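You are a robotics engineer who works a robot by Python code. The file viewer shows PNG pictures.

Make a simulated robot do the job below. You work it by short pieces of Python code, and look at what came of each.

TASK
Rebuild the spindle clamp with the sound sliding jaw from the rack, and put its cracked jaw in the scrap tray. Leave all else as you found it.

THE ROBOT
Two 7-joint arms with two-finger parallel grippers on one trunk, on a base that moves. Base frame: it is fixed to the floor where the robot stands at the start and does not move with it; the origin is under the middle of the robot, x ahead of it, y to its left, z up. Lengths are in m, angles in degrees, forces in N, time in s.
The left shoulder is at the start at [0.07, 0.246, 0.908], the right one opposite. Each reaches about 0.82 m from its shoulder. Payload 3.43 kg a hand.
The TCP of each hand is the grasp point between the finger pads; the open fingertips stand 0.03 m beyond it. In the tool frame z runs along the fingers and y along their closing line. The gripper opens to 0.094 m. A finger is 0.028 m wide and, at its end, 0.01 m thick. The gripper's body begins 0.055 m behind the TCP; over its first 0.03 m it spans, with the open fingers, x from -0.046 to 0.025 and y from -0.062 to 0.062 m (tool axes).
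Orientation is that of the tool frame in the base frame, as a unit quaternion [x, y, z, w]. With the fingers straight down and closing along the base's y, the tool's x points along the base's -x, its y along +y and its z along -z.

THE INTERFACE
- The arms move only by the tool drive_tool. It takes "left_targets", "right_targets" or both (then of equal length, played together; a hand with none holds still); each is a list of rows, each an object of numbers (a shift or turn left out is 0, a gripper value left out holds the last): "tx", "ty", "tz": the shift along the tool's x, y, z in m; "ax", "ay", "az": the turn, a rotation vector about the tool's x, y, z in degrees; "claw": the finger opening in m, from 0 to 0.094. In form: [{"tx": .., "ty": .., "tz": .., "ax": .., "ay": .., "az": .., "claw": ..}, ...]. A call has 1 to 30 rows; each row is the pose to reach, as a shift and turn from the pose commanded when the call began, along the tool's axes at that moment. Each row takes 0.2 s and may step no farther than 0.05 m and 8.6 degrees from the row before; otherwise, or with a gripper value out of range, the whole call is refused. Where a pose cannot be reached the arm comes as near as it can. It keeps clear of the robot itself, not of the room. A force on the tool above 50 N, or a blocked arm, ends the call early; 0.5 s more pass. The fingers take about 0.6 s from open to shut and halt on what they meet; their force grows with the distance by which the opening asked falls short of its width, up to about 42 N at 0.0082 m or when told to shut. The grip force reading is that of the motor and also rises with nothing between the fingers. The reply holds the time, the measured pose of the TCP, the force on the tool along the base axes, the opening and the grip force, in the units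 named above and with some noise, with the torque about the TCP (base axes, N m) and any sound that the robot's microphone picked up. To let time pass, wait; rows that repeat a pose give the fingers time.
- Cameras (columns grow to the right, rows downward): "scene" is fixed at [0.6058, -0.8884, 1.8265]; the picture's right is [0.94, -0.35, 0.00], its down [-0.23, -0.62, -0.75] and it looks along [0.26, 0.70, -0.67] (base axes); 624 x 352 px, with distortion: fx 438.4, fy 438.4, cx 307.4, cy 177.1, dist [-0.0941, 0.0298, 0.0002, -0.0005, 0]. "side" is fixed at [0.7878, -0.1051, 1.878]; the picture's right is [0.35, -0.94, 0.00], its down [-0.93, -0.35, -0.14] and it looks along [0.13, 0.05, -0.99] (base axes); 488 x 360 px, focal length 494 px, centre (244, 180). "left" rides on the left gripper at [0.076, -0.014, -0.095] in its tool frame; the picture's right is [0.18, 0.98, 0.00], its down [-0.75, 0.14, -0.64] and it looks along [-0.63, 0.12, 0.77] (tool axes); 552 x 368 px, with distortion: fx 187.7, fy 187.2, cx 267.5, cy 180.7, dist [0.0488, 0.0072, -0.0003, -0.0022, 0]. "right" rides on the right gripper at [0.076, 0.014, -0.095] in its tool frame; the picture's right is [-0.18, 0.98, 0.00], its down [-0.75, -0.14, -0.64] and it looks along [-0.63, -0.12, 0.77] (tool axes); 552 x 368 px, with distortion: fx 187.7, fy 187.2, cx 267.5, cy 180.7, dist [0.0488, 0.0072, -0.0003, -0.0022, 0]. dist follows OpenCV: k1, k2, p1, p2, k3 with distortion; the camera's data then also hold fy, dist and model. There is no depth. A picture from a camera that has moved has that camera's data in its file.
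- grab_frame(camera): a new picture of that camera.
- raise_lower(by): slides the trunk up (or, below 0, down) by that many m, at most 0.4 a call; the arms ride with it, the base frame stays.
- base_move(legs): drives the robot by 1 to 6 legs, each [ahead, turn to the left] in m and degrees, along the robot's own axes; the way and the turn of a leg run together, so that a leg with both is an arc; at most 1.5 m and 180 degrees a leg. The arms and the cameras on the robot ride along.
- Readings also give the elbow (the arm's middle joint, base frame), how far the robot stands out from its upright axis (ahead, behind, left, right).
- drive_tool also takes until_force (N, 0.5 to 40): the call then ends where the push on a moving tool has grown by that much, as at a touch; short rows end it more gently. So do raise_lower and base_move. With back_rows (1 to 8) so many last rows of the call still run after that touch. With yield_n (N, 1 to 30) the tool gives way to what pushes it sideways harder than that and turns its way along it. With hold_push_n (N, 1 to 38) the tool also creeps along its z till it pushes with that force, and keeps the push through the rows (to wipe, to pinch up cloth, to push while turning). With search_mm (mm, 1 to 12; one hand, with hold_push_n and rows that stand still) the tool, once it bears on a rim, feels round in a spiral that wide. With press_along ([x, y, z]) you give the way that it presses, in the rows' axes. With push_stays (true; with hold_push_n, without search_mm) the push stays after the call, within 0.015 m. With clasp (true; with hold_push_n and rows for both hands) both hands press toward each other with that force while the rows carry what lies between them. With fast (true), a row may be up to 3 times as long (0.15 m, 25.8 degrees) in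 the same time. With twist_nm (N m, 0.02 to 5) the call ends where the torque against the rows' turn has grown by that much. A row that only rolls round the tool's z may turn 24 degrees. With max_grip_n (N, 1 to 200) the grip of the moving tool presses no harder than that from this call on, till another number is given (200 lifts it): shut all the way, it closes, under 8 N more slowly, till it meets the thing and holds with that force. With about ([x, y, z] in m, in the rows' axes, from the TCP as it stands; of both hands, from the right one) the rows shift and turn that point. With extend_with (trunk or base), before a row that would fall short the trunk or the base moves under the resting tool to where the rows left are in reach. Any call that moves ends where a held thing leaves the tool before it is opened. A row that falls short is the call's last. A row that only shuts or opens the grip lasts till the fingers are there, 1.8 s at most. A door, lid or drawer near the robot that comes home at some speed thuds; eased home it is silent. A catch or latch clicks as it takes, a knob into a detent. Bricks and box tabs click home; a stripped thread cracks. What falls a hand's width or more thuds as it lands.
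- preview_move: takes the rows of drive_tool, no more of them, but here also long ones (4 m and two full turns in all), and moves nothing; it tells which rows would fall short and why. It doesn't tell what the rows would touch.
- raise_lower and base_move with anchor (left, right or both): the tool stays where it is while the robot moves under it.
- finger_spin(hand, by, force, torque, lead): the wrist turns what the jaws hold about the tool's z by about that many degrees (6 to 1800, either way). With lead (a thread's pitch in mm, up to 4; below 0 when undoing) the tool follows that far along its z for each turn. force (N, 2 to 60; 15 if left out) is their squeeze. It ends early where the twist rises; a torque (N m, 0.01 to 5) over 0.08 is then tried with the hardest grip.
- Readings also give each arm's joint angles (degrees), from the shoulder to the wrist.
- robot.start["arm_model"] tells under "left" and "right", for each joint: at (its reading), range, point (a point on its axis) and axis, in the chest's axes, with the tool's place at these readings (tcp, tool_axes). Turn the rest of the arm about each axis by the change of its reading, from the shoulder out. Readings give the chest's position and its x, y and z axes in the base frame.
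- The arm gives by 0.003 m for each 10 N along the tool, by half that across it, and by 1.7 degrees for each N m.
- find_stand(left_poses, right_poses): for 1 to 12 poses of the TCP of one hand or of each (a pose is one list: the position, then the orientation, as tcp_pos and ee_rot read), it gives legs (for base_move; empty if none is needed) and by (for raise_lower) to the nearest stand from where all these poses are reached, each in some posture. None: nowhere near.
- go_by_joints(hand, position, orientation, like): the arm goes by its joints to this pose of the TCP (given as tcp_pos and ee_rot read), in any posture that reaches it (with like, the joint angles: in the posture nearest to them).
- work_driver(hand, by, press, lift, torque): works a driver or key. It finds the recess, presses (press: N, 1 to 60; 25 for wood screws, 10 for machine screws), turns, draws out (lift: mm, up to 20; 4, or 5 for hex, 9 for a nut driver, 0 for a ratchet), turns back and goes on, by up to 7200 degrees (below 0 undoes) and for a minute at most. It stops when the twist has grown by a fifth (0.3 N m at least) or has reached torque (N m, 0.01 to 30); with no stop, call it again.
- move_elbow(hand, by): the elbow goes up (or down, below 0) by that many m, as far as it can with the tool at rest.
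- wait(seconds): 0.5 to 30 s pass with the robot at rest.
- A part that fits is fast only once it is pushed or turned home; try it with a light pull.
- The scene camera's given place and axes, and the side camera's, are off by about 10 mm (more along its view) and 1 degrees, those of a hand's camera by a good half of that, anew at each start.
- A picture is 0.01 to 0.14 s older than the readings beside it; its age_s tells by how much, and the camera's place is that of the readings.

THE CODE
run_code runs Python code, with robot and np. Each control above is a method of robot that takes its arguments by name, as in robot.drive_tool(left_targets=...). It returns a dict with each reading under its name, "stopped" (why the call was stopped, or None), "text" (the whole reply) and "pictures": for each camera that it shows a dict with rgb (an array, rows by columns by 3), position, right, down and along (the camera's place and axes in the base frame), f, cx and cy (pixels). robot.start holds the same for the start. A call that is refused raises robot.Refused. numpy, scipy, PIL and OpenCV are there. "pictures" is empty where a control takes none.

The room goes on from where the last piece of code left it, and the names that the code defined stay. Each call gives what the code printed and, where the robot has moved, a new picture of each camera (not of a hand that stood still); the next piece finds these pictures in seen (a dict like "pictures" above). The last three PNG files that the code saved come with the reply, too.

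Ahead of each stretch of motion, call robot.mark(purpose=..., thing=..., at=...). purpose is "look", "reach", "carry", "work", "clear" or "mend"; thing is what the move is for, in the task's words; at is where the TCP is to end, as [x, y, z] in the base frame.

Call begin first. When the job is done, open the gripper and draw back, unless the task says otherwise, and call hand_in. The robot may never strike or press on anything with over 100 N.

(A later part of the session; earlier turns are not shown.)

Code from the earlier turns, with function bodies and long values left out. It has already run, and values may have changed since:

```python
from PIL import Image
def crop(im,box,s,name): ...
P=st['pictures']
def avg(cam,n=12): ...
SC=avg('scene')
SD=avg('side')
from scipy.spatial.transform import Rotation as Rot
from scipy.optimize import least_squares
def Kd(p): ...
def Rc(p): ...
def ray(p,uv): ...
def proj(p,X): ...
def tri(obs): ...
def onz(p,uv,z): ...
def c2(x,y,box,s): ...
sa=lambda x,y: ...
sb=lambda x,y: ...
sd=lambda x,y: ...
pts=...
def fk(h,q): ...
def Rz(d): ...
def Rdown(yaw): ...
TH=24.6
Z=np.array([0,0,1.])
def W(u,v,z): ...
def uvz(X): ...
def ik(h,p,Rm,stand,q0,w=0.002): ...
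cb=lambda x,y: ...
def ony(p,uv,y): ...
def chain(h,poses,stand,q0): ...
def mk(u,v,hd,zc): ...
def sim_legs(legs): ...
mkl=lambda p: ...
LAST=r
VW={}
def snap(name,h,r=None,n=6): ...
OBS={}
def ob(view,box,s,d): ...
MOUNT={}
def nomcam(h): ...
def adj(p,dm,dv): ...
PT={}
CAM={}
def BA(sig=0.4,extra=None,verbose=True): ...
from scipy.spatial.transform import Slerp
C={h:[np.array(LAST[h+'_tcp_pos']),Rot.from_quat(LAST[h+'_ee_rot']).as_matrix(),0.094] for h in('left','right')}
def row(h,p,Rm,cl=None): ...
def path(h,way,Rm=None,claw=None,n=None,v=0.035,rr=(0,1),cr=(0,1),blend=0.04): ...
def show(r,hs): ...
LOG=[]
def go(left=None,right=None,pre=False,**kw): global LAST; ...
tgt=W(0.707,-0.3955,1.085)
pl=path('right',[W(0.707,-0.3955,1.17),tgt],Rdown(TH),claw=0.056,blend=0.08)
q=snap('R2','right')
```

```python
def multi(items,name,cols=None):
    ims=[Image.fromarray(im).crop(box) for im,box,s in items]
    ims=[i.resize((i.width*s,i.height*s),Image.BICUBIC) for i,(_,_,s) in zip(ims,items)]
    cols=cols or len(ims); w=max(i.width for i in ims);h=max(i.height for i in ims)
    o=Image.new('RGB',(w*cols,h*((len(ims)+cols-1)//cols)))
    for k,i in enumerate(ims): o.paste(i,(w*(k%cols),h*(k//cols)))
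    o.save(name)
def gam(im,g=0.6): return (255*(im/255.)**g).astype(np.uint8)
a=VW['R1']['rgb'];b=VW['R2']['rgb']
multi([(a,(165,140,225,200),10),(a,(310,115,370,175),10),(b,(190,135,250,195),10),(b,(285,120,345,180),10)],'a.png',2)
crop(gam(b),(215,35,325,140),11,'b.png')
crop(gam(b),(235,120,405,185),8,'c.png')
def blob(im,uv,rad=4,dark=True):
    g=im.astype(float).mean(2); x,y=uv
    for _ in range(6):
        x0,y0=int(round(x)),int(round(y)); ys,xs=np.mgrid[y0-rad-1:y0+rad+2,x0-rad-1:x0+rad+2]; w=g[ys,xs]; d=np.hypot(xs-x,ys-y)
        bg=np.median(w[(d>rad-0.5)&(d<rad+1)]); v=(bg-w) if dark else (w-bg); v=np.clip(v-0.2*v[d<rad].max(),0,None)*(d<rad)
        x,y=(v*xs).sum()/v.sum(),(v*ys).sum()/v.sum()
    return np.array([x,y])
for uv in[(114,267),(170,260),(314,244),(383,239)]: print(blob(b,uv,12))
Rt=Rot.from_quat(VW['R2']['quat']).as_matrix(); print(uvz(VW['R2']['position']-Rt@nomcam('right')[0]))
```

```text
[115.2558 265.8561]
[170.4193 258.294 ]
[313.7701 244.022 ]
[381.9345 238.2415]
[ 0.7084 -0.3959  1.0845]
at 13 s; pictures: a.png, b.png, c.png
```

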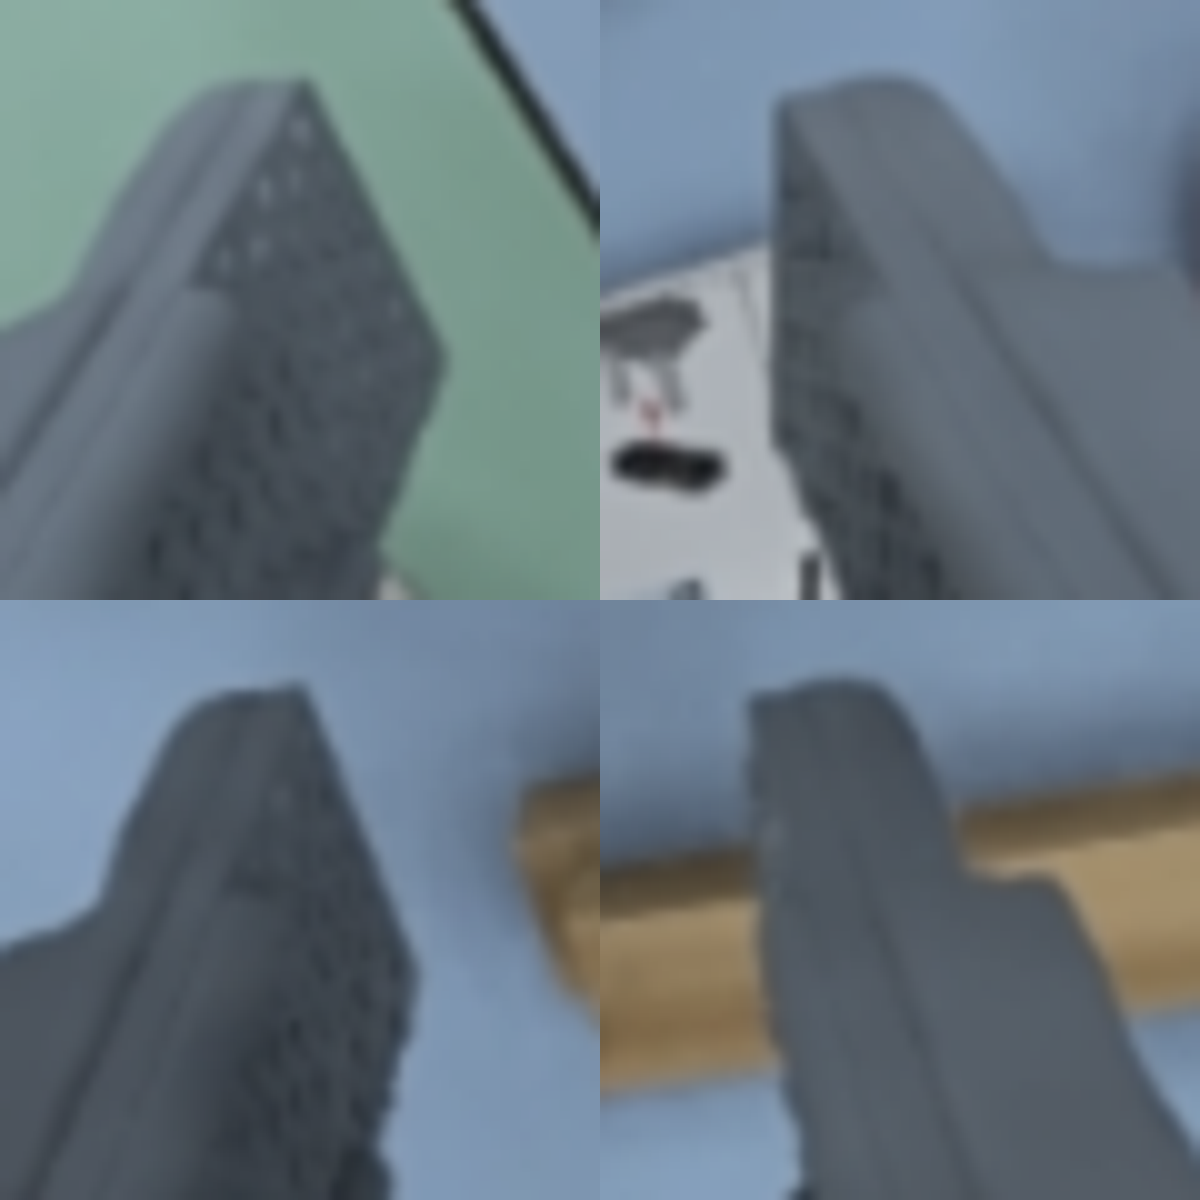

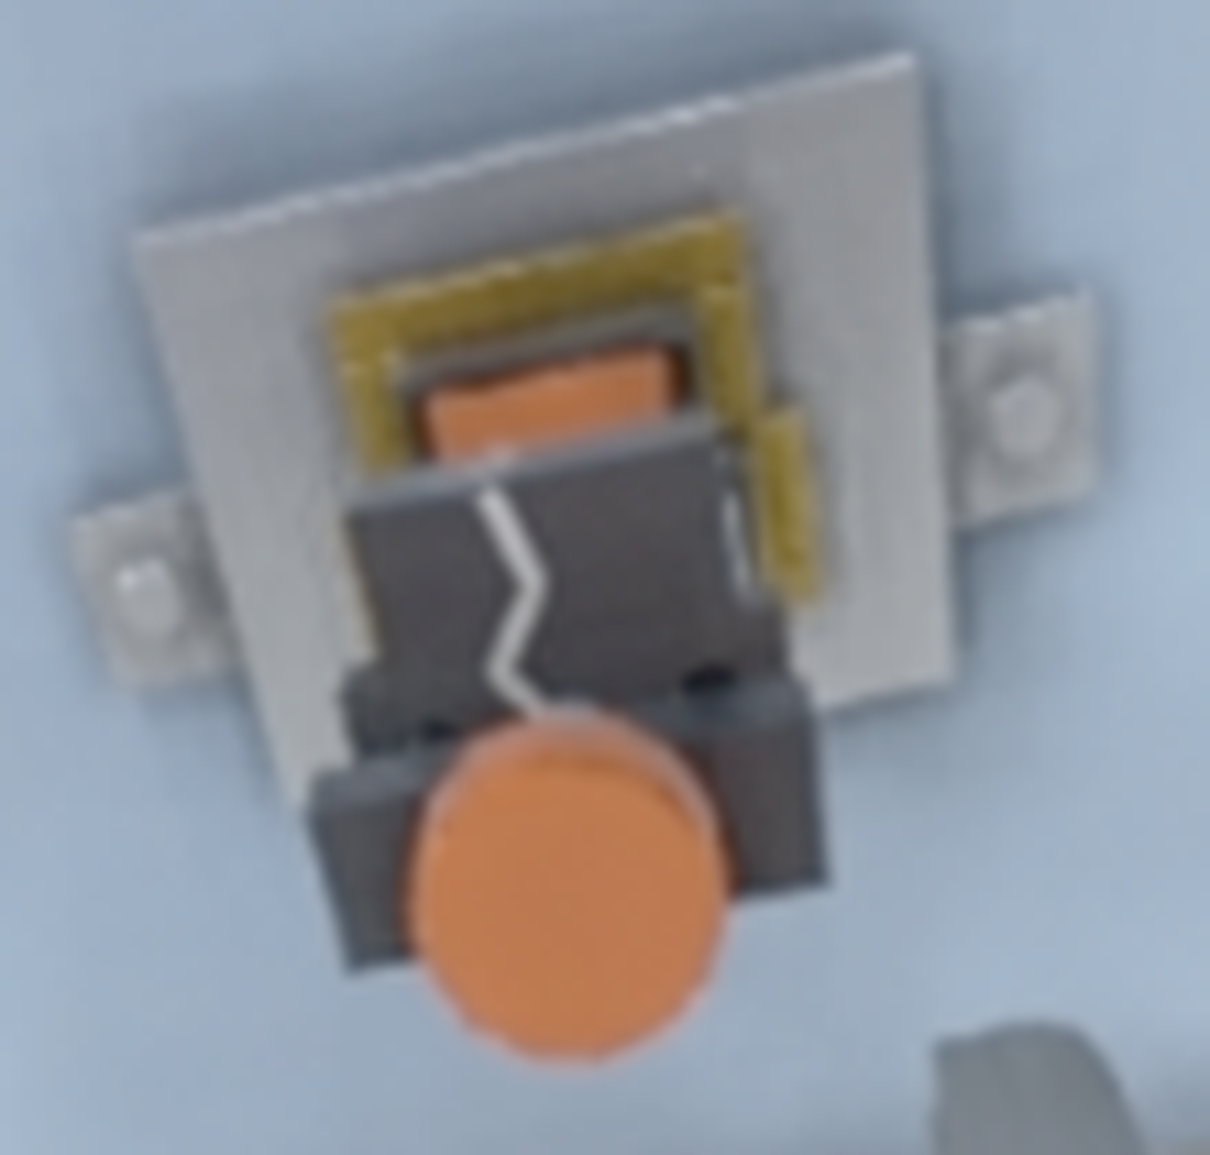

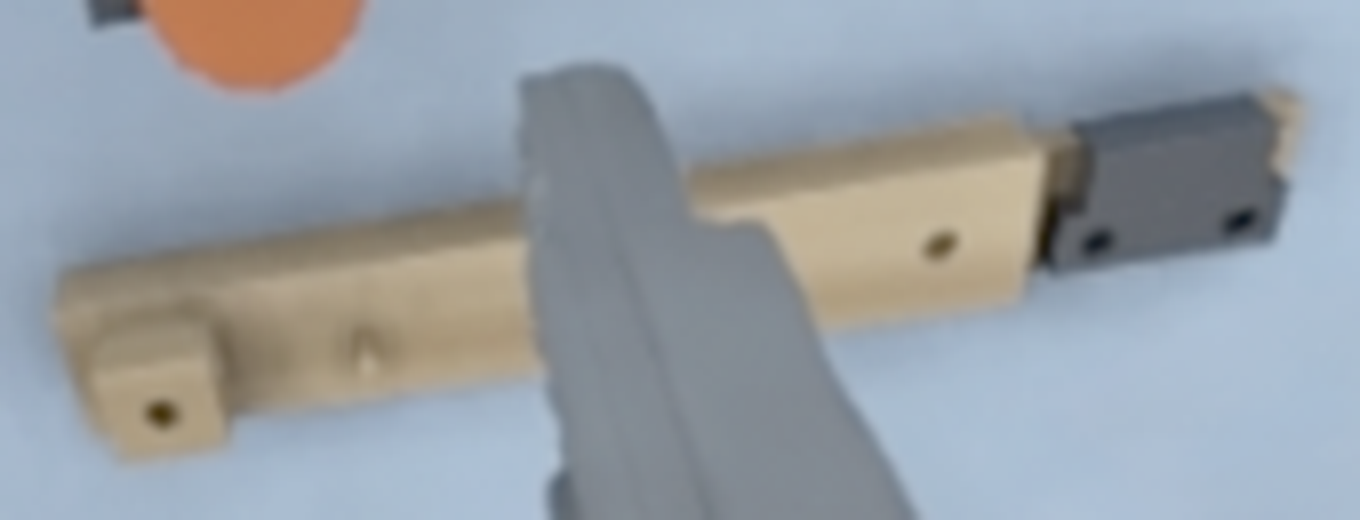

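```python
ob('R2',(215,35),11,{'plateFL':(914,55),'plateFR':(135,243),'plateBL':(953,680),'screwL':(1026,416),'screwR':(150,601),'knobtop':(569,905),'crackfront':(486,489),'brBL':(829,884),'brBR':(349,972),'brFL':(806,706),'brFR':(313,807),'jFL':(716,440),'jFR':(350,512),'crack2':(538,583),'crack3':(499,671)})
ob('R2',(235,120),8,{'blockhole':(161,413),'hole1':(940,244),'jawh1':(1240,220),'jawh2':(1097,241),'rackFL':(1042,147),'rackBL':(1020,297),'peg2':(369,362)})
ob('R1',(275,0),7,{'brBL':(437,298),'brBR':(265,369),'brFL':(432,230),'jFL':(374,163),'crack2':(305,235),'crack3':(296,270)})
ob('SC',(240,180),16,{'jFL':(245,410),'brFL':(283,207)})
ob('L0',(0,180),8,{'jFL':(55,605),'brBL':(122,802)})
del OBS[('L0','brBL')]
FING={'right':[((.014,-.04705,.03),c2(308,77,(165,140),10)),((-.014,-.04705,.03),c2(445,358,(165,140),10)),((.014,.04705,.03),c2(178,97,(310,115),10)),((-.014,.04705,.03),c2(172,440,(310,115),10)),
((.014,-.028,.03),c2(302,83,(190,135),10)),((-.014,-.028,.03),c2(418,375,(190,135),10)),((.014,.028,.03),c2(148,97,(285,120),10))],'left':[]}
def toolcam(h,M=None):
    p,Rm=nomcam(h); q=dict(P[h]); q['position']=p;q['right'],q['down'],q['along']=Rm
    return adj(q,(M or MOUNT)[h],np.zeros(6))
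def extra(M,X):
    res=[]
    for h in FING:
        if FING[h]: res.append((proj(toolcam(h,M),[a for a,b in FING[h]])-np.array([b for a,b in FING[h]])).ravel()/0.7)
    return np.concatenate(res)
print(extra(MOUNT,PT)*0.7)
BA(extra=extra); print(extra(MOUNT,PT)*0.7)
```

```text
[ 3.9885 -0.9206  4.4723 -0.1089  1.4186 -0.5364  1.1132 -0.9356  4.3023 -0.6576  4.1172 -0.1452  1.3471 -0.4301]
cost 25.852521033003136 {'L0': {}, 'L1': {}, 'R1': {}, 'R2': {}, 'SC': {}, 'SD': {'boardFL': [0.7, -0.2]}}
left [ 0.0009 -0.0027 -0.0019  0.0009 -0.0006  0.0047] [0.0026 0.0028 0.0027 0.0047 0.0052 0.0043]
right [ 0.0036 -0.0005  0.0049  0.0015 -0.0014  0.002 ] [0.0007 0.0007 0.0007 0.0044 0.0045 0.0034]
blockhole [ 0.8461 -0.4435  0.8882] [0.0018 0.0016 0.0024]
boardFL [ 0.9953 -0.3244  0.8481] [0.0024 0.0023 0.0037]
boardFR [ 0.993  -0.7415  0.8534] [0.0032 0.0026 0.0038]
brBL [ 0.7142 -0.3697  0.9798] [0.0014 0.0013 0.0031]
brBR [ 0.7133 -0.4167  0.9815] [0.0015 0.0012 0.0027]
brFL [ 0.6984 -0.3698  0.9788] [0.0013 0.0012 0.0027]
crack2 [ 0.6926 -0.3944  0.9415] [0.0015 0.0013 0.0036]
crack3 [ 0.6985 -0.3995  0.9481] [0.0015 0.0013 0.0034]
crackfront [ 0.6829 -0.3975  0.9442] [0.0014 0.0013 0.0025]
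hole1 [ 0.8462 -0.2585  0.8682] [0.0018 0.0019 0.0028]
hole2 [ 0.8465 -0.3031  0.868 ] [0.0018 0.0018 0.0029]
jFL [ 0.683  -0.3745  0.9442] [0.0014 0.0013 0.002 ]
jawh1 [ 0.8526 -0.1932  0.868 ] [0.0018 0.0021 0.0029]
jawh2 [ 0.8526 -0.2232  0.8675] [0.0018 0.002  0.0029]
knobtop [ 0.7062 -0.3934  0.994 ] [0.0013 0.0011 0.0023]
peg2 [ 0.8459 -0.3932  0.8805] [0.0018 0.0017 0.0027]
plateBL [ 0.7363 -0.344   0.8577] [0.0018 0.0018 0.0049]
plateBR [ 0.7357 -0.4434  0.8581] [0.0018 0.0017 0.0032]
plateFL [ 0.6651 -0.3437  0.8556] [0.0016 0.0015 0.0023]
plateFR [ 0.6654 -0.4428  0.8559] [0.0017 0.0016 0.0025]
rackBL [ 0.8662 -0.2382  0.8669] [0.0019 0.002  0.003 ]
rackFL [ 0.8261 -0.2378  0.8655] [0.0018 0.0019 0.0029]
screwL [ 0.7056 -0.3319  0.855 ] [0.0017 0.0017 0.0032]
screwR [ 0.7058 -0.4553  0.8543] [0.0017 0.0016 0.0028]
[-0.5606 -0.6836  0.6268  0.8727  0.0279 -0.2822 -0.2242  0.1435  0.3883 -0.4132  0.7757  0.8518 -0.7085 -0.1728]
at 13 s; pictures: none, as the robot has not moved
```

```python
def tcp_of(view):
    c=CAM[view]; t=toolcam(VW[view]['hand']); Rt=Rc(c).T@Rc(t); return c['position']-Rt@t['position'],Rt
p,Rt=tcp_of('R2'); print(uvz(p),uvz(Rot.from_matrix(Rt@C['right'][1].T).as_rotvec(degrees=True)))
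BI={'right':p-C['right'][0]}; print(uvz(BI['right']))
tgt=W(0.7062,-0.3934,1.0145)-BI['right']
robot.mark(purpose='reach',thing='spindle',at=tgt.tolist())
r=go(right=path('right',[tgt],n=5)); q=snap('R3','right'); q['C']=[x.copy() for x in C['right'][:2]]
print(uvz(q['position']-C['right'][1]@nomcam('right')[0]))
crop(gam(q['rgb']),(195,45,335,215),7,'a.png')
```

```text
[ 0.7092 -0.3961  1.0849] [-0.2105  0.0262 -0.1556]
[ 0.0022 -0.0006 -0.0001]
right t 14.7 stop None uvz [ 0.7079 -0.3924  1.0163] d [3.8994 0.3816 1.7438] rot [-0.22  0.05 -0.11] F [-0.8  0.4  0.4] M [-0.    0.02 -0.01] w 0.0558 0.1 q [114.1, 10.8, 68.1, 103.2, 87.0, 82.2, -129.0]
["right joints allow a turn about the tool's z of: [300.0, -40.0]", 'chest position: [0.4303, -0.2022, 1.2067]']
[ 0.7071 -0.3918  1.0154]
at 15 s; pictures: scene, right, side, a.png
```

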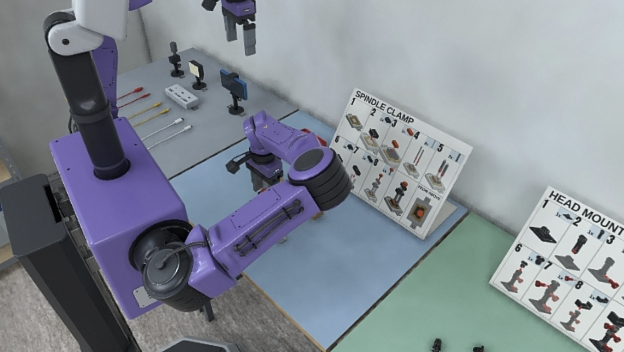

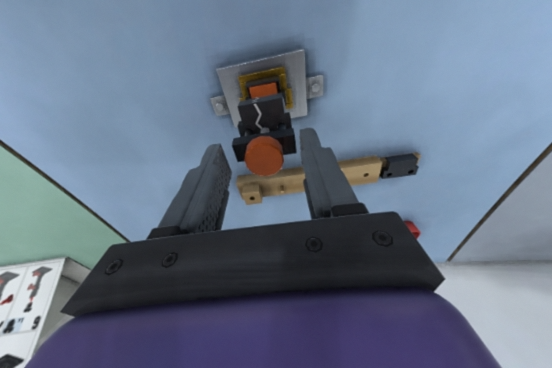

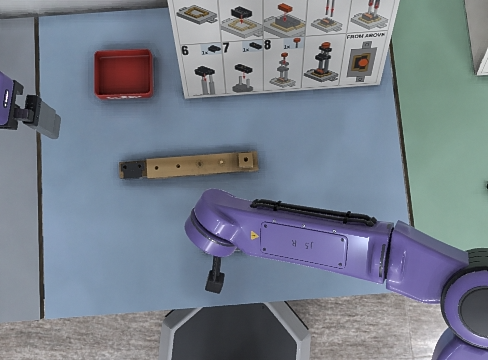

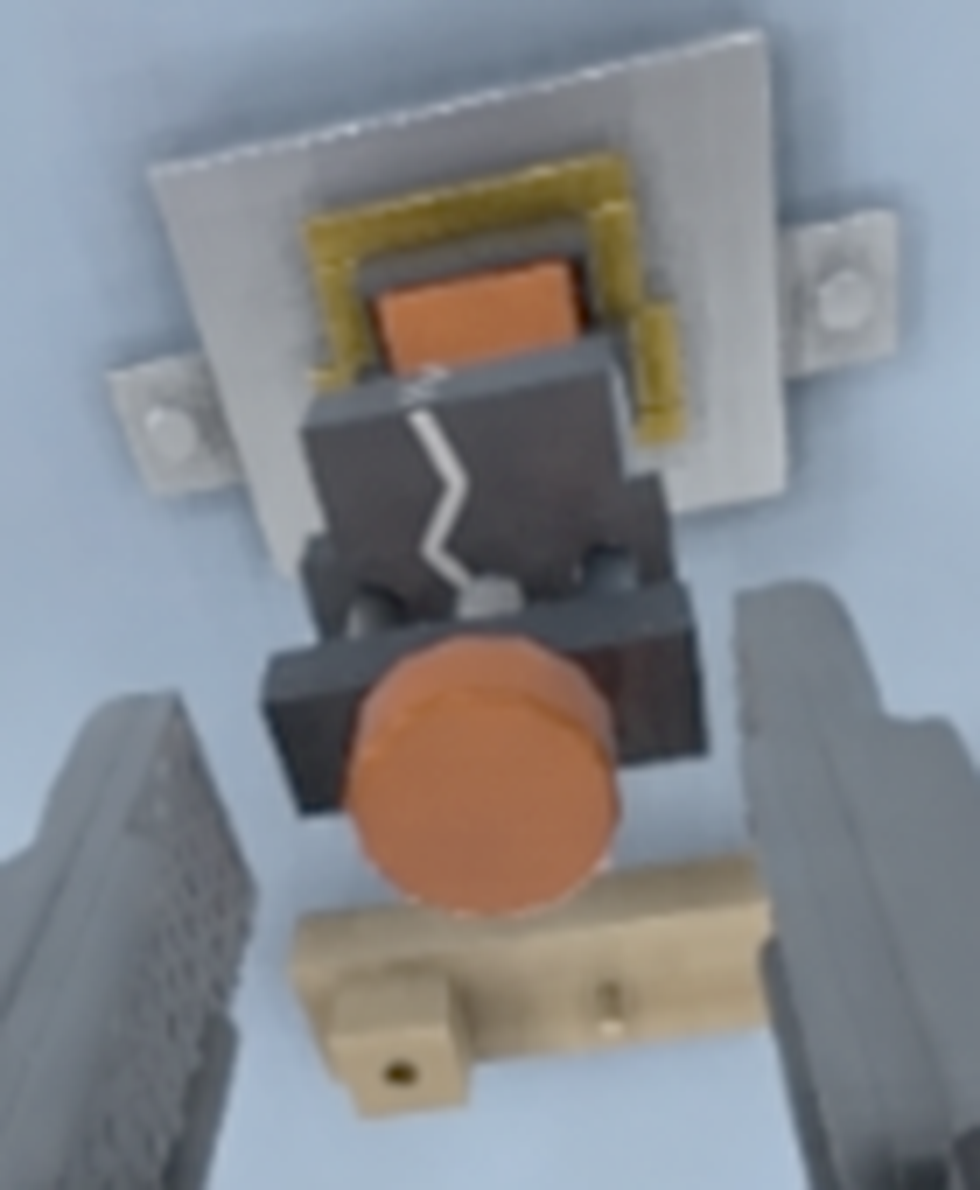

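```python
ob('R3',(195,45),7,{'plateFL':(766,32),'plateFR':(149,168),'plateBL':(786,491),'screwL':(845,301),'screwR':(172,434),'crackfront':(419,414),'brBL':(708,753),'brBR':(300,816),'brFL':(695,627),'brFR':(263,701),'jFL':(614,366),'jFR':(302,430),'crack2':(459,484),'crack3':(431,549),'blockhole':(400,1073),'peg2':(614,1027),'padFL':(571,262),'padFR':(380,298),'jSL':(665,476)})
ob('R2',(215,35),11,{'padFL':(668,348),'padFR':(426,398)})
OBS.pop(('R2','knobtop'))
for uv,k in (((397,167.3),None),): pass
KN={'R3':[c2(x,y,(195,45),7) for x,y in[(348,800),(621,800),(484,916),(484,685),(385,880),(585,878),(580,717),(392,712)]],'R2':[c2(x,y,(215,35),11) for x,y in[(411,905),(728,900),(569,1065),(569,752),(456,1015),(685,1012)]]}
BA(extra=extra)
def fitknob():
    f=lambda x:np.array([np.linalg.norm(onz(CAM[v],uv,x[2])[:2]-x[:2])-x[3] for v in KN for uv in KN[v]])*1000
    s=least_squares(f,np.r_[PT['knobtop'],0.014]); print(uvz(s.x[:3]),s.x[3],s.fun.round(2))
fitknob()
for v in('R2','R3'):
    for z in (0.992,0.994,0.996):
        Q=np.array([onz(CAM[v],uv,z) for uv in KN[v]]); s=least_squares(lambda x:np.linalg.norm(Q[:,:2]-x[:2],axis=1)-x[2],np.r_[Q.mean(0)[:2],.014]); print(v,z,uvz(np.r_[s.x[:2],z]),s.x[2])
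    p,Rt=tcp_of(v); print(v,'tcp',uvz(p),uvz(Rt[:,2]),uvz(Rt[:,1]))
```

```text
cost 32.63118301411277 {'L0': {}, 'L1': {}, 'R1': {}, 'R2': {}, 'R3': {}, 'SC': {}, 'SD': {'boardFL': [0.7, -0.2]}}
left [ 0.0014 -0.0023 -0.0022  0.0009 -0.0016  0.0041] [0.0025 0.0027 0.0026 0.0046 0.0051 0.0042]
right [ 0.0033 -0.0004  0.0049  0.001  -0.0036  0.0007] [0.0007 0.0006 0.0007 0.004  0.0043 0.0033]
blockhole [ 0.8461 -0.4421  0.8884] [0.0015 0.0014 0.0019]
boardFL [ 0.9954 -0.3229  0.8488] [0.0021 0.0021 0.0034]
boardFR [ 0.9931 -0.7398  0.8534] [0.0029 0.0024 0.0033]
brBL [ 0.7145 -0.3685  0.9794] [0.0011 0.001  0.002 ]
brBR [ 0.7138 -0.4156  0.9803] [0.0012 0.0009 0.0018]
brFL [ 0.6984 -0.3687  0.9803] [0.0011 0.001  0.002 ]
brFR [ 0.6977 -0.4146  0.9821] [0.0016 0.0009 0.0029]
crack2 [ 0.6924 -0.3933  0.9443] [0.0012 0.001  0.0025]
crack3 [ 0.6987 -0.3983  0.9476] [0.0012 0.001  0.0023]
crackfront [ 0.6831 -0.3962  0.9455] [0.0011 0.001  0.002 ]
hole1 [ 0.8462 -0.257   0.8691] [0.0015 0.0016 0.0024]
hole2 [ 0.8465 -0.3016  0.8689] [0.0015 0.0016 0.0025]
jFL [ 0.6829 -0.373   0.9445] [0.001  0.001  0.0016]
jFR [ 0.6817 -0.4097  0.9484] [0.0017 0.001  0.0047]
jawh1 [ 0.8526 -0.1918  0.8692] [0.0015 0.0018 0.0026]
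jawh2 [ 0.8527 -0.2217  0.8686] [0.0015 0.0017 0.0025]
knobtop [ 0.7061 -0.3926  0.9956] [0.0011 0.0012 0.0025]
padFL [ 0.6845 -0.3763  0.8847] [0.0021 0.0014 0.01  ]
padFR [ 0.6847 -0.4064  0.8816] [0.0024 0.0012 0.0094]
peg2 [ 0.8459 -0.3916  0.8818] [0.0015 0.0014 0.0021]
plateBL [ 0.7366 -0.3423  0.8574] [0.0014 0.0015 0.0035]
plateBR [ 0.7359 -0.4419  0.8589] [0.0014 0.0014 0.0028]
plateFL [ 0.6655 -0.3422  0.8564] [0.0012 0.0012 0.0019]
plateFR [ 0.6655 -0.4415  0.8563] [0.0013 0.0013 0.002 ]
rackBL [ 0.8662 -0.2368  0.868 ] [0.0015 0.0017 0.0026]
rackFL [ 0.8262 -0.2364  0.8665] [0.0015 0.0016 0.0026]
screwL [ 0.7057 -0.3305  0.8562] [0.0012 0.0014 0.0028]
screwR [ 0.7061 -0.4537  0.8549] [0.0013 0.0013 0.0022]
[ 0.7071 -0.3924  0.9945] 0.0139807925619688 [-0.21 -0.1   0.08 -0.09  0.08 -0.18  0.08  0.02  0.08  0.2   0.13  0.06 -0.03 -0.12]
R2 0.992 [ 0.7081 -0.3925  0.992 ] 0.014239690044758028
R2 0.994 [ 0.7073 -0.3924  0.994 ] 0.014084930222817328
R2 0.996 [ 0.7065 -0.3922  0.996 ] 0.013930170400878362
R2 tcp [ 0.7093 -0.3952  1.0851] [ 0.0005 -0.003  -1.    ] [ 0.0027  1.     -0.003 ]
R3 0.992 [ 0.7088 -0.3928  0.992 ] 0.014256676973875901
R3 0.994 [ 0.7075 -0.3925  0.994 ] 0.014007266072055
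R3 0.996 [ 0.7062 -0.3922  0.996 ] 0.013757855170233995
R3 tcp [ 0.7069 -0.3932  1.0153] [-0.001  -0.0044 -1.    ] [ 0.0016  1.     -0.0044]
at 15 s; pictures: none, as the robot has not moved
```

```python
p,Rt=tcp_of('R3')
C['right'][0]=p.copy(); C['right'][1]=Rot.from_rotvec(W(-0.22,0.05,-0.11),degrees=True).as_matrix()@C['right'][1]
KNOB=W(0.7070,-0.3923,1.0132); RK=Rdown(TH)
robot.mark(purpose='reach',thing='spindle',at=KNOB.tolist())
r=go(right=[(KNOB,RK,0.040),(KNOB,RK,0.0)],max_grip_n=30)
q=snap('R4','right'); q['C']=[x.copy() for x in C['right'][:2]]
robot.mark(purpose='work',thing='spindle',at=(KNOB+0.004*Z).tolist())
r=go(right=[(KNOB+Z*d,RK,None) for d in (0.001,0.002,0.003,0.004)],until_force=6)
q=snap('R5','right')
multi([(gam(VW[v]['rgb']),(205,45,330,205),6) for v in('R4','R5')],'a.png')
```

```text
right t 15.8 stop None uvz [ 0.7079 -0.3925  1.0139] d [ 0.8609 -0.1931  0.7   ] rot [ 0.15 -0.38 -0.11] F [0.7 1.9 0. ] M [ 0.01 -0.02 -0.03] w 0.0467 28.0 q [113.7, 11.0, 67.9, 103.5, 86.5, 81.3, -128.4]
["right joints allow a turn about the tool's z of: [300.0, -40.0]", 'chest position: [0.4303, -0.2018, 1.2067]']
right t 17.3 stop stopped in row 4 (right hand): the force on the tool changed by as much as was asked; the commanded pose now lies on the row's line, as far along as the tool got uvz [ 0.709 -0.391  1.014] d [ 1.9739  1.277  -3.2   ] rot [ 0.2  -0.16 -0.11] F [0.4 0.4 0.3] M [ 0.05  0.03 -0.01] w 0.0267 26.9 q [113.9, 10.9, 68.1, 103.4, 86.6, 81.6, -128.6]
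["right joints allow a turn about the tool's z of: [300.0, -40.0]", 'chest position: [0.4303, -0.202, 1.2068]', "stopped in row 4 (right hand): the force on the tool changed by as much as was asked; the commanded pose now lies on the row's line, as far along as the tool got"]
at 17 s; pictures: scene, right, side, a.png
```

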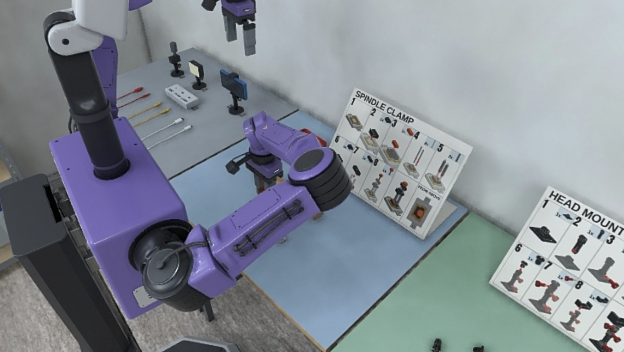

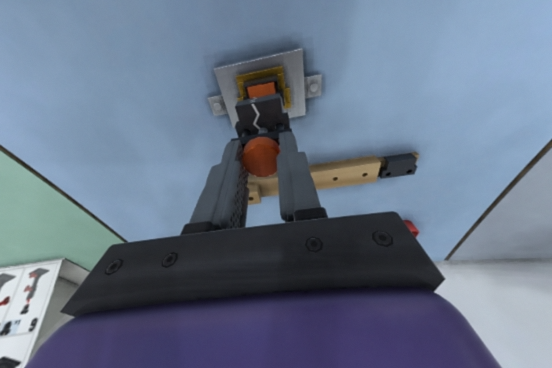

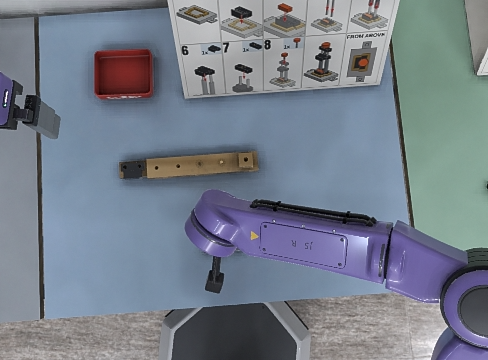

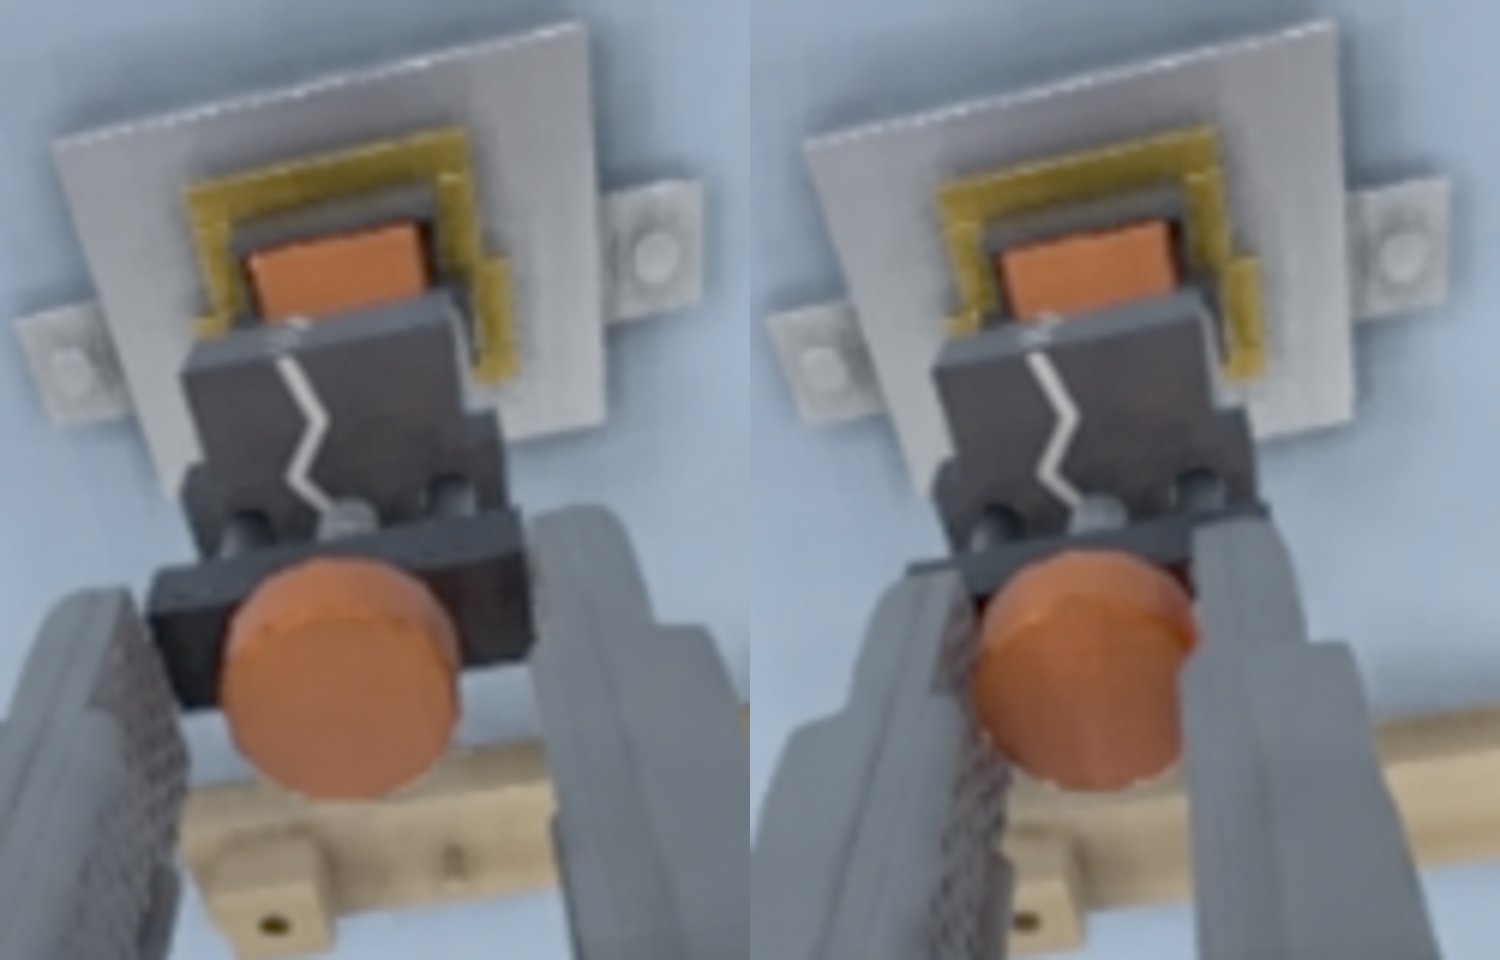

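```python
crop(SC['rgb'],(485,180,624,352),7,'a.png')
L1=avg('left',16)
multi([(L1['rgb'],(110,112,155,162),20),(SD['rgb'],(262,34,307,90),18)],'b.png')
crop(gam(VW['R2']['rgb'],0.9),(0,230,110,368),8,'c.png')
```

```text
at 17 s; pictures: a.png, b.png, c.png
```

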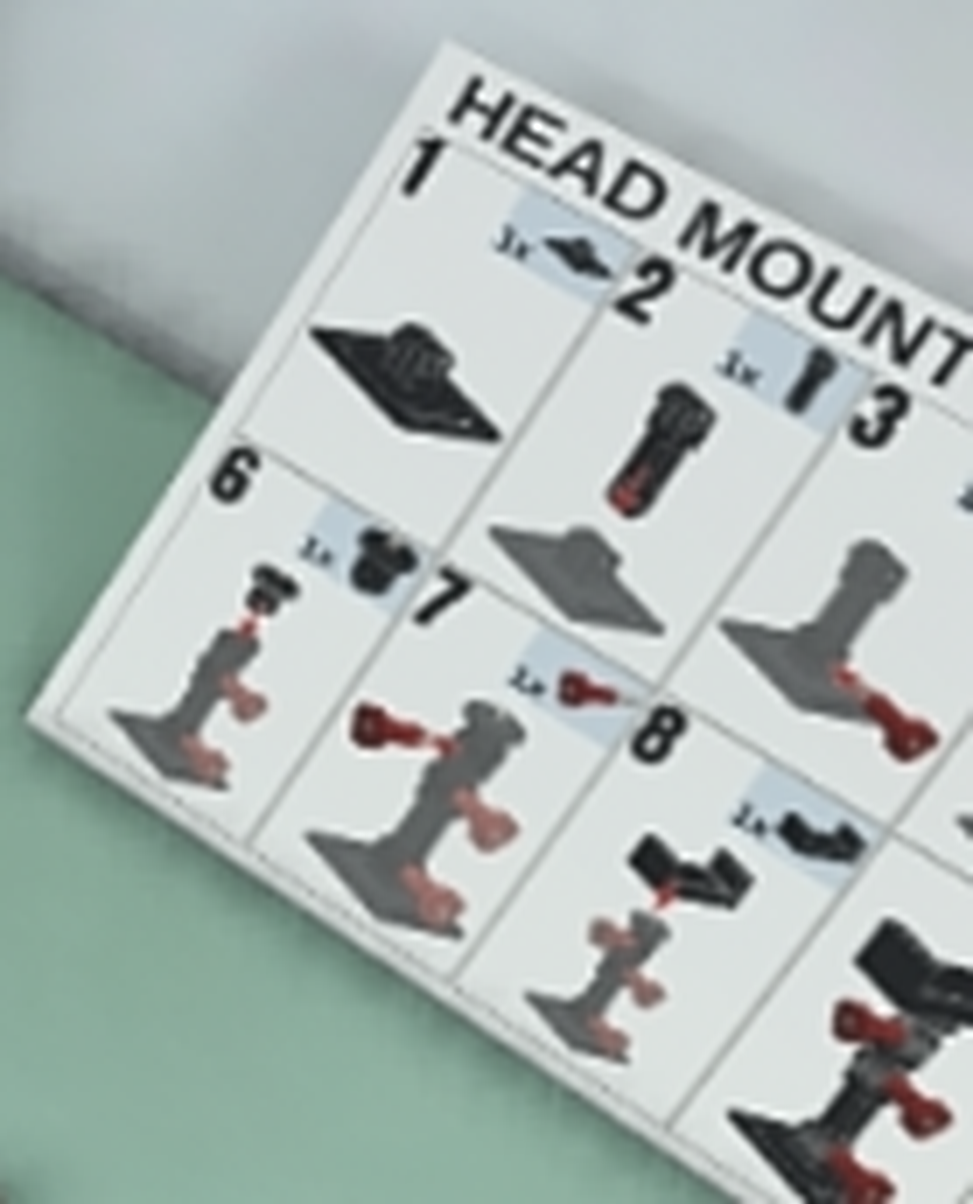

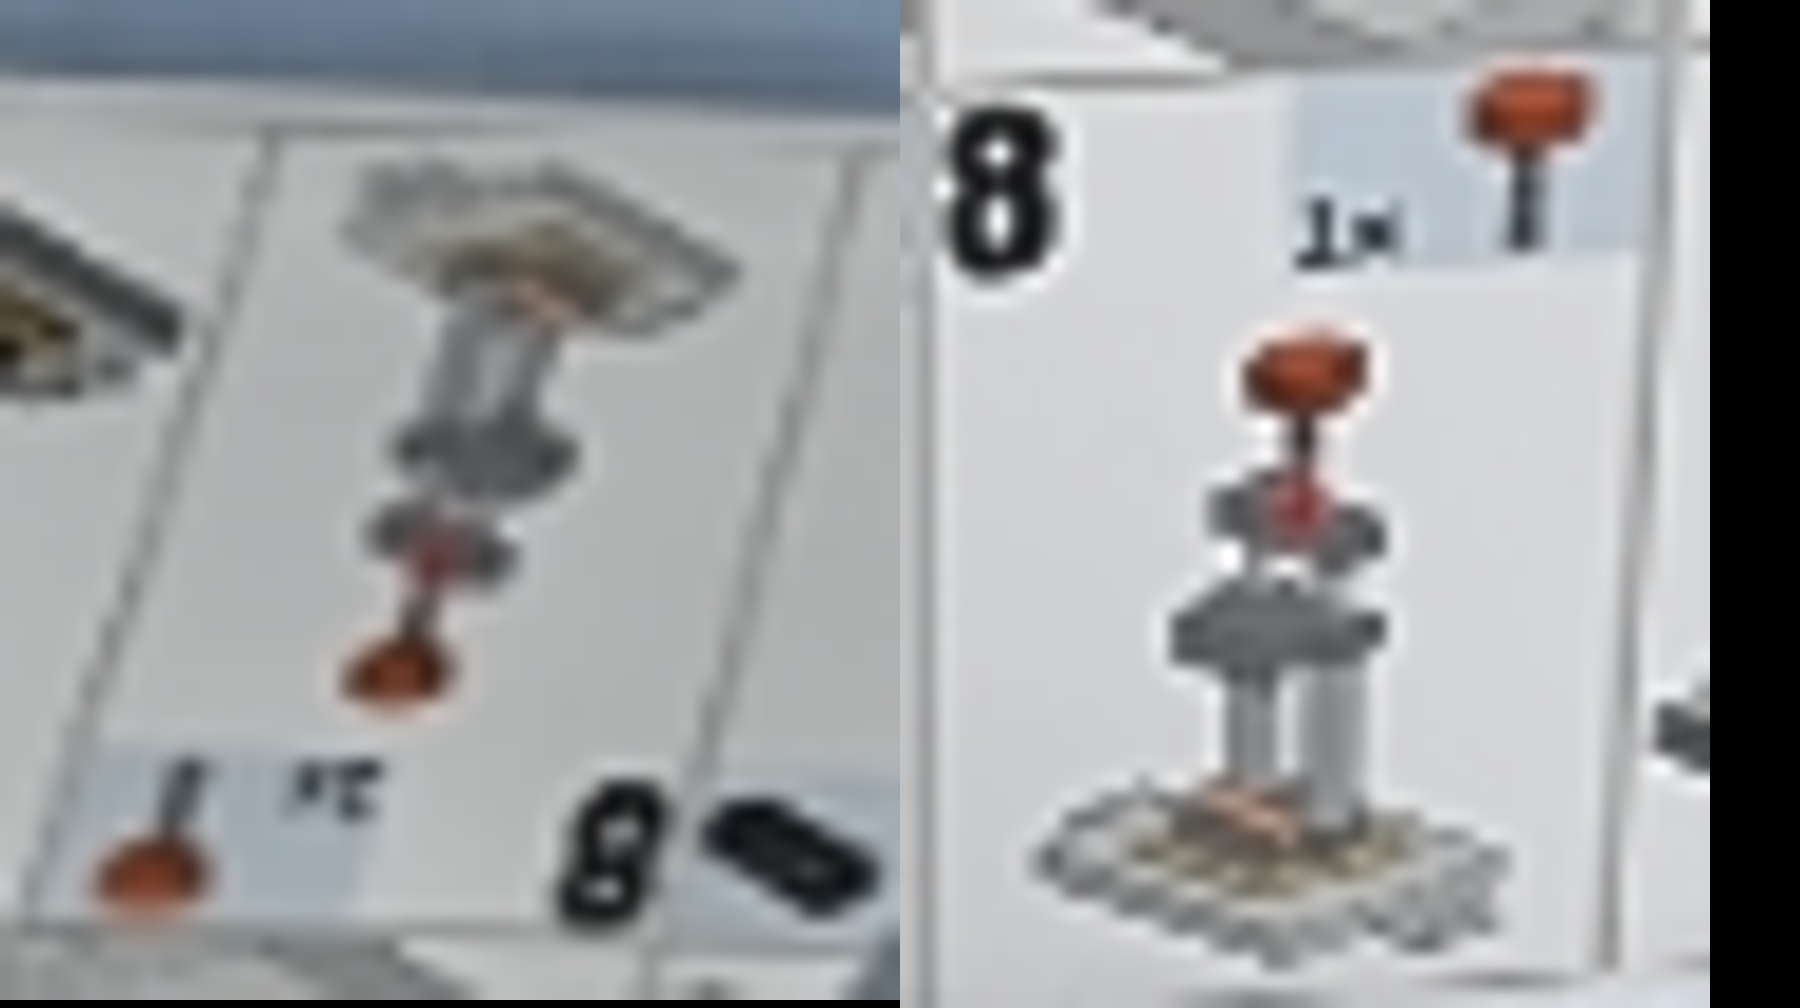

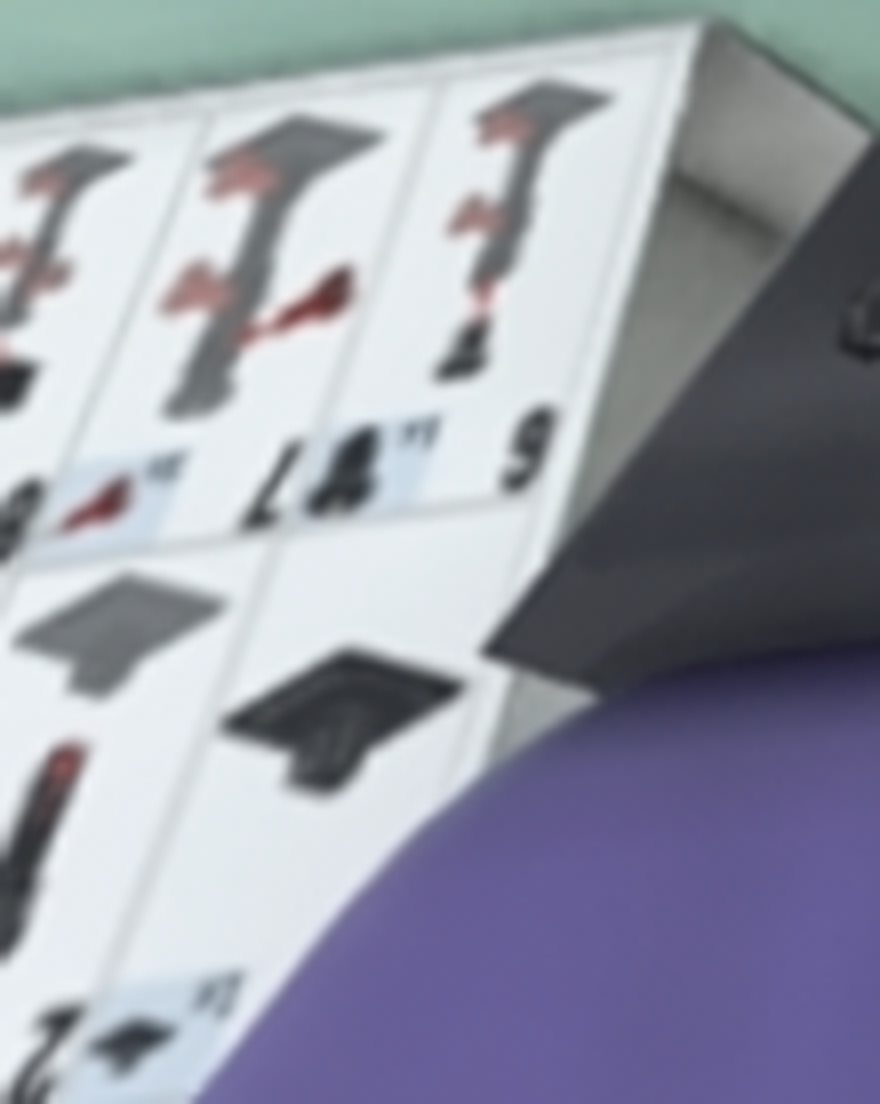

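```python
C['right'][0]=KNOB+0.0006*Z
p0=C['right'][0].copy()
robot.mark(purpose='work',thing='spindle',at=(p0+0.006*Z).tolist())
r=go(right=[(p0+Z*d,RK,None) for d in (0.0015,0.003,0.0045,0.006)],until_force=7)
q=snap('R6','right')
multi([(gam(VW[v]['rgb']),(205,45,330,205),6) for v in('R5','R6')],'a.png')
```

```text
right t 18.6 stop stopped in row 4 (right hand): the force on the tool changed by as much as was asked; the commanded pose now lies on the row's line, as far along as the tool got uvz [ 0.7086 -0.3911  1.0139] d [ 1.6178  1.2201 -5.9   ] rot [ 0.2  -0.16 -0.11] F [-0.1 -0.   0.4] M [-0.03  0.01  0.01] w 0.0266 25.6 q [113.9, 11.0, 68.1, 103.6, 86.6, 81.6, -128.4]
["right joints allow a turn about the tool's z of: [300.0, -40.0]", 'chest position: [0.4309, -0.2019, 1.2068]', 'heard: pop', "stopped in row 4 (right hand): the force on the tool changed by as much as was asked; the commanded pose now lies on the row's line, as far along as the tool got"]
at 19 s; pictures: scene, side, a.png
```

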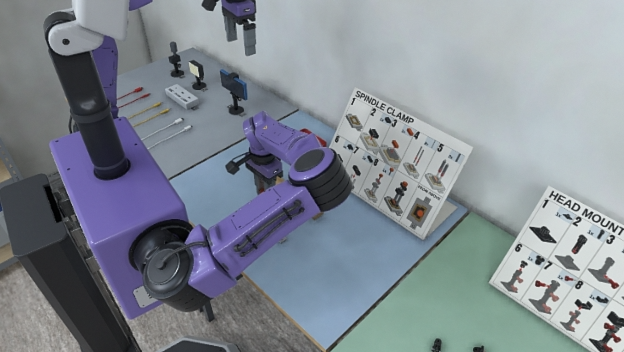

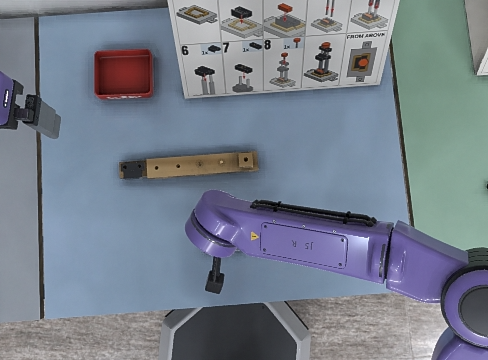

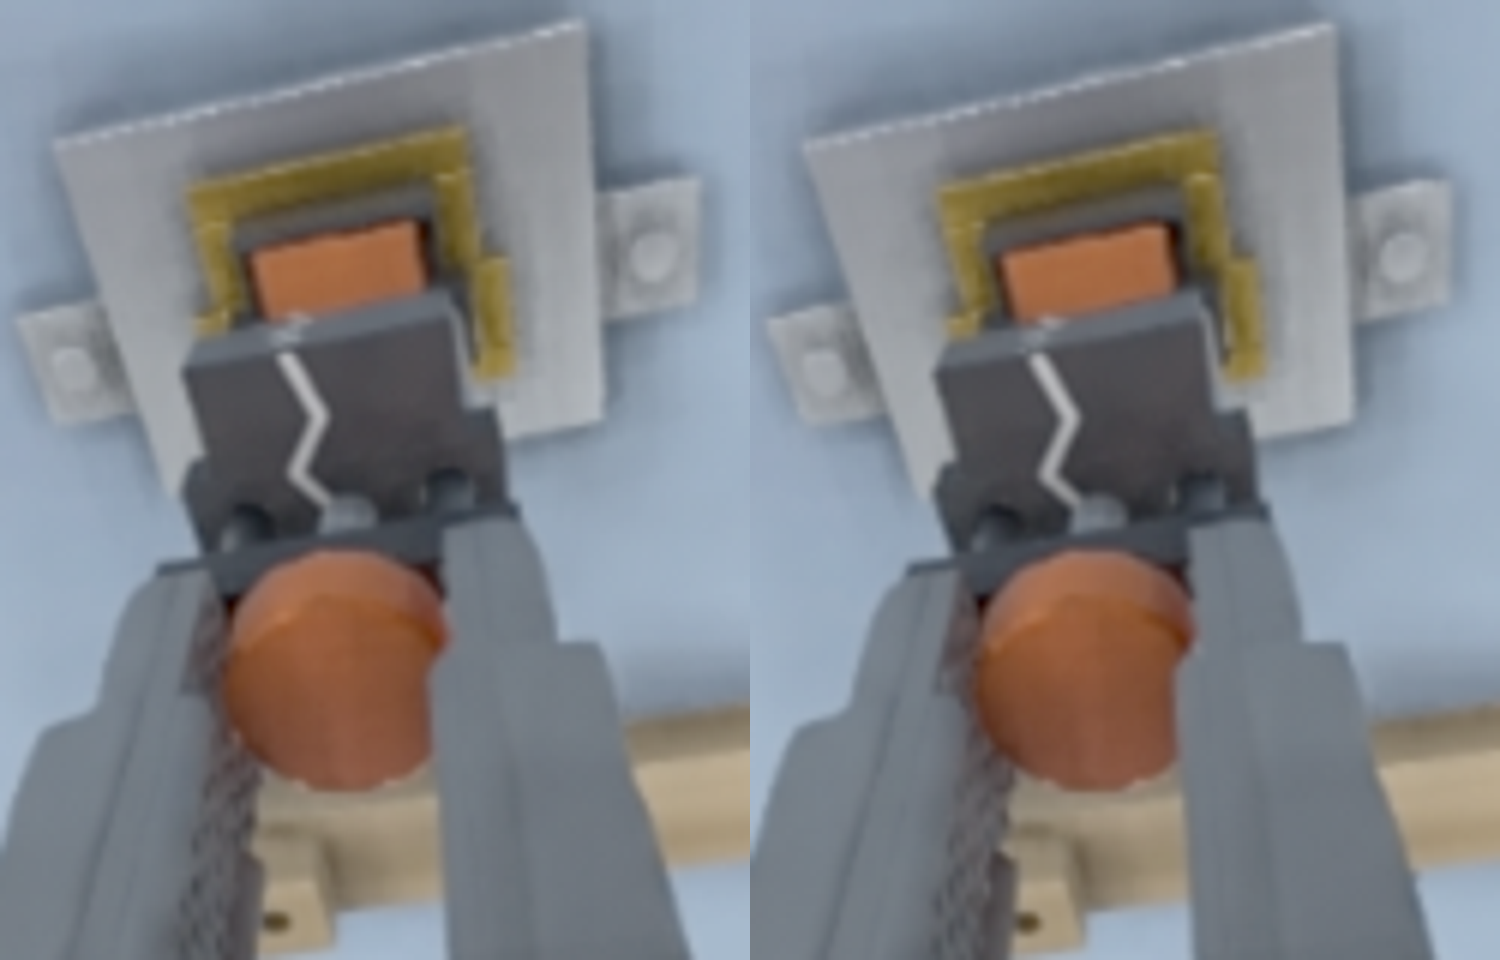

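```python
C['right'][0]=KNOB+0.0007*Z
p0=C['right'][0].copy(); SEAT_S=p0.copy()
robot.mark(purpose='work',thing='spindle',at=(p0+0.012*Z).tolist())
r=go(right=[(p0+Z*d,RK,None) for d in (0.003,0.006,0.009,0.012)],until_force=10)
q=snap('R7','right')
multi([(gam(VW[v]['rgb']),(205,45,330,205),6) for v in('R6','R7')],'a.png')
```

```text
right t 19.9 stop None uvz [ 0.7054 -0.3913  1.0271] d [-1.5524  1.0218  1.2   ] rot [ 0.18 -0.27 -0.23] F [-0.5  0.7 -1.1] M [-0.02 -0.    0.03] w 0.0266 25.5 q [115.1, 11.5, 69.0, 103.7, 87.4, 82.9, -129.4]
["right joints allow a turn about the tool's z of: [300.0, -40.0]", 'chest position: [0.4303, -0.2022, 1.2068]']
at 20 s; pictures: scene, right, side, a.png
```

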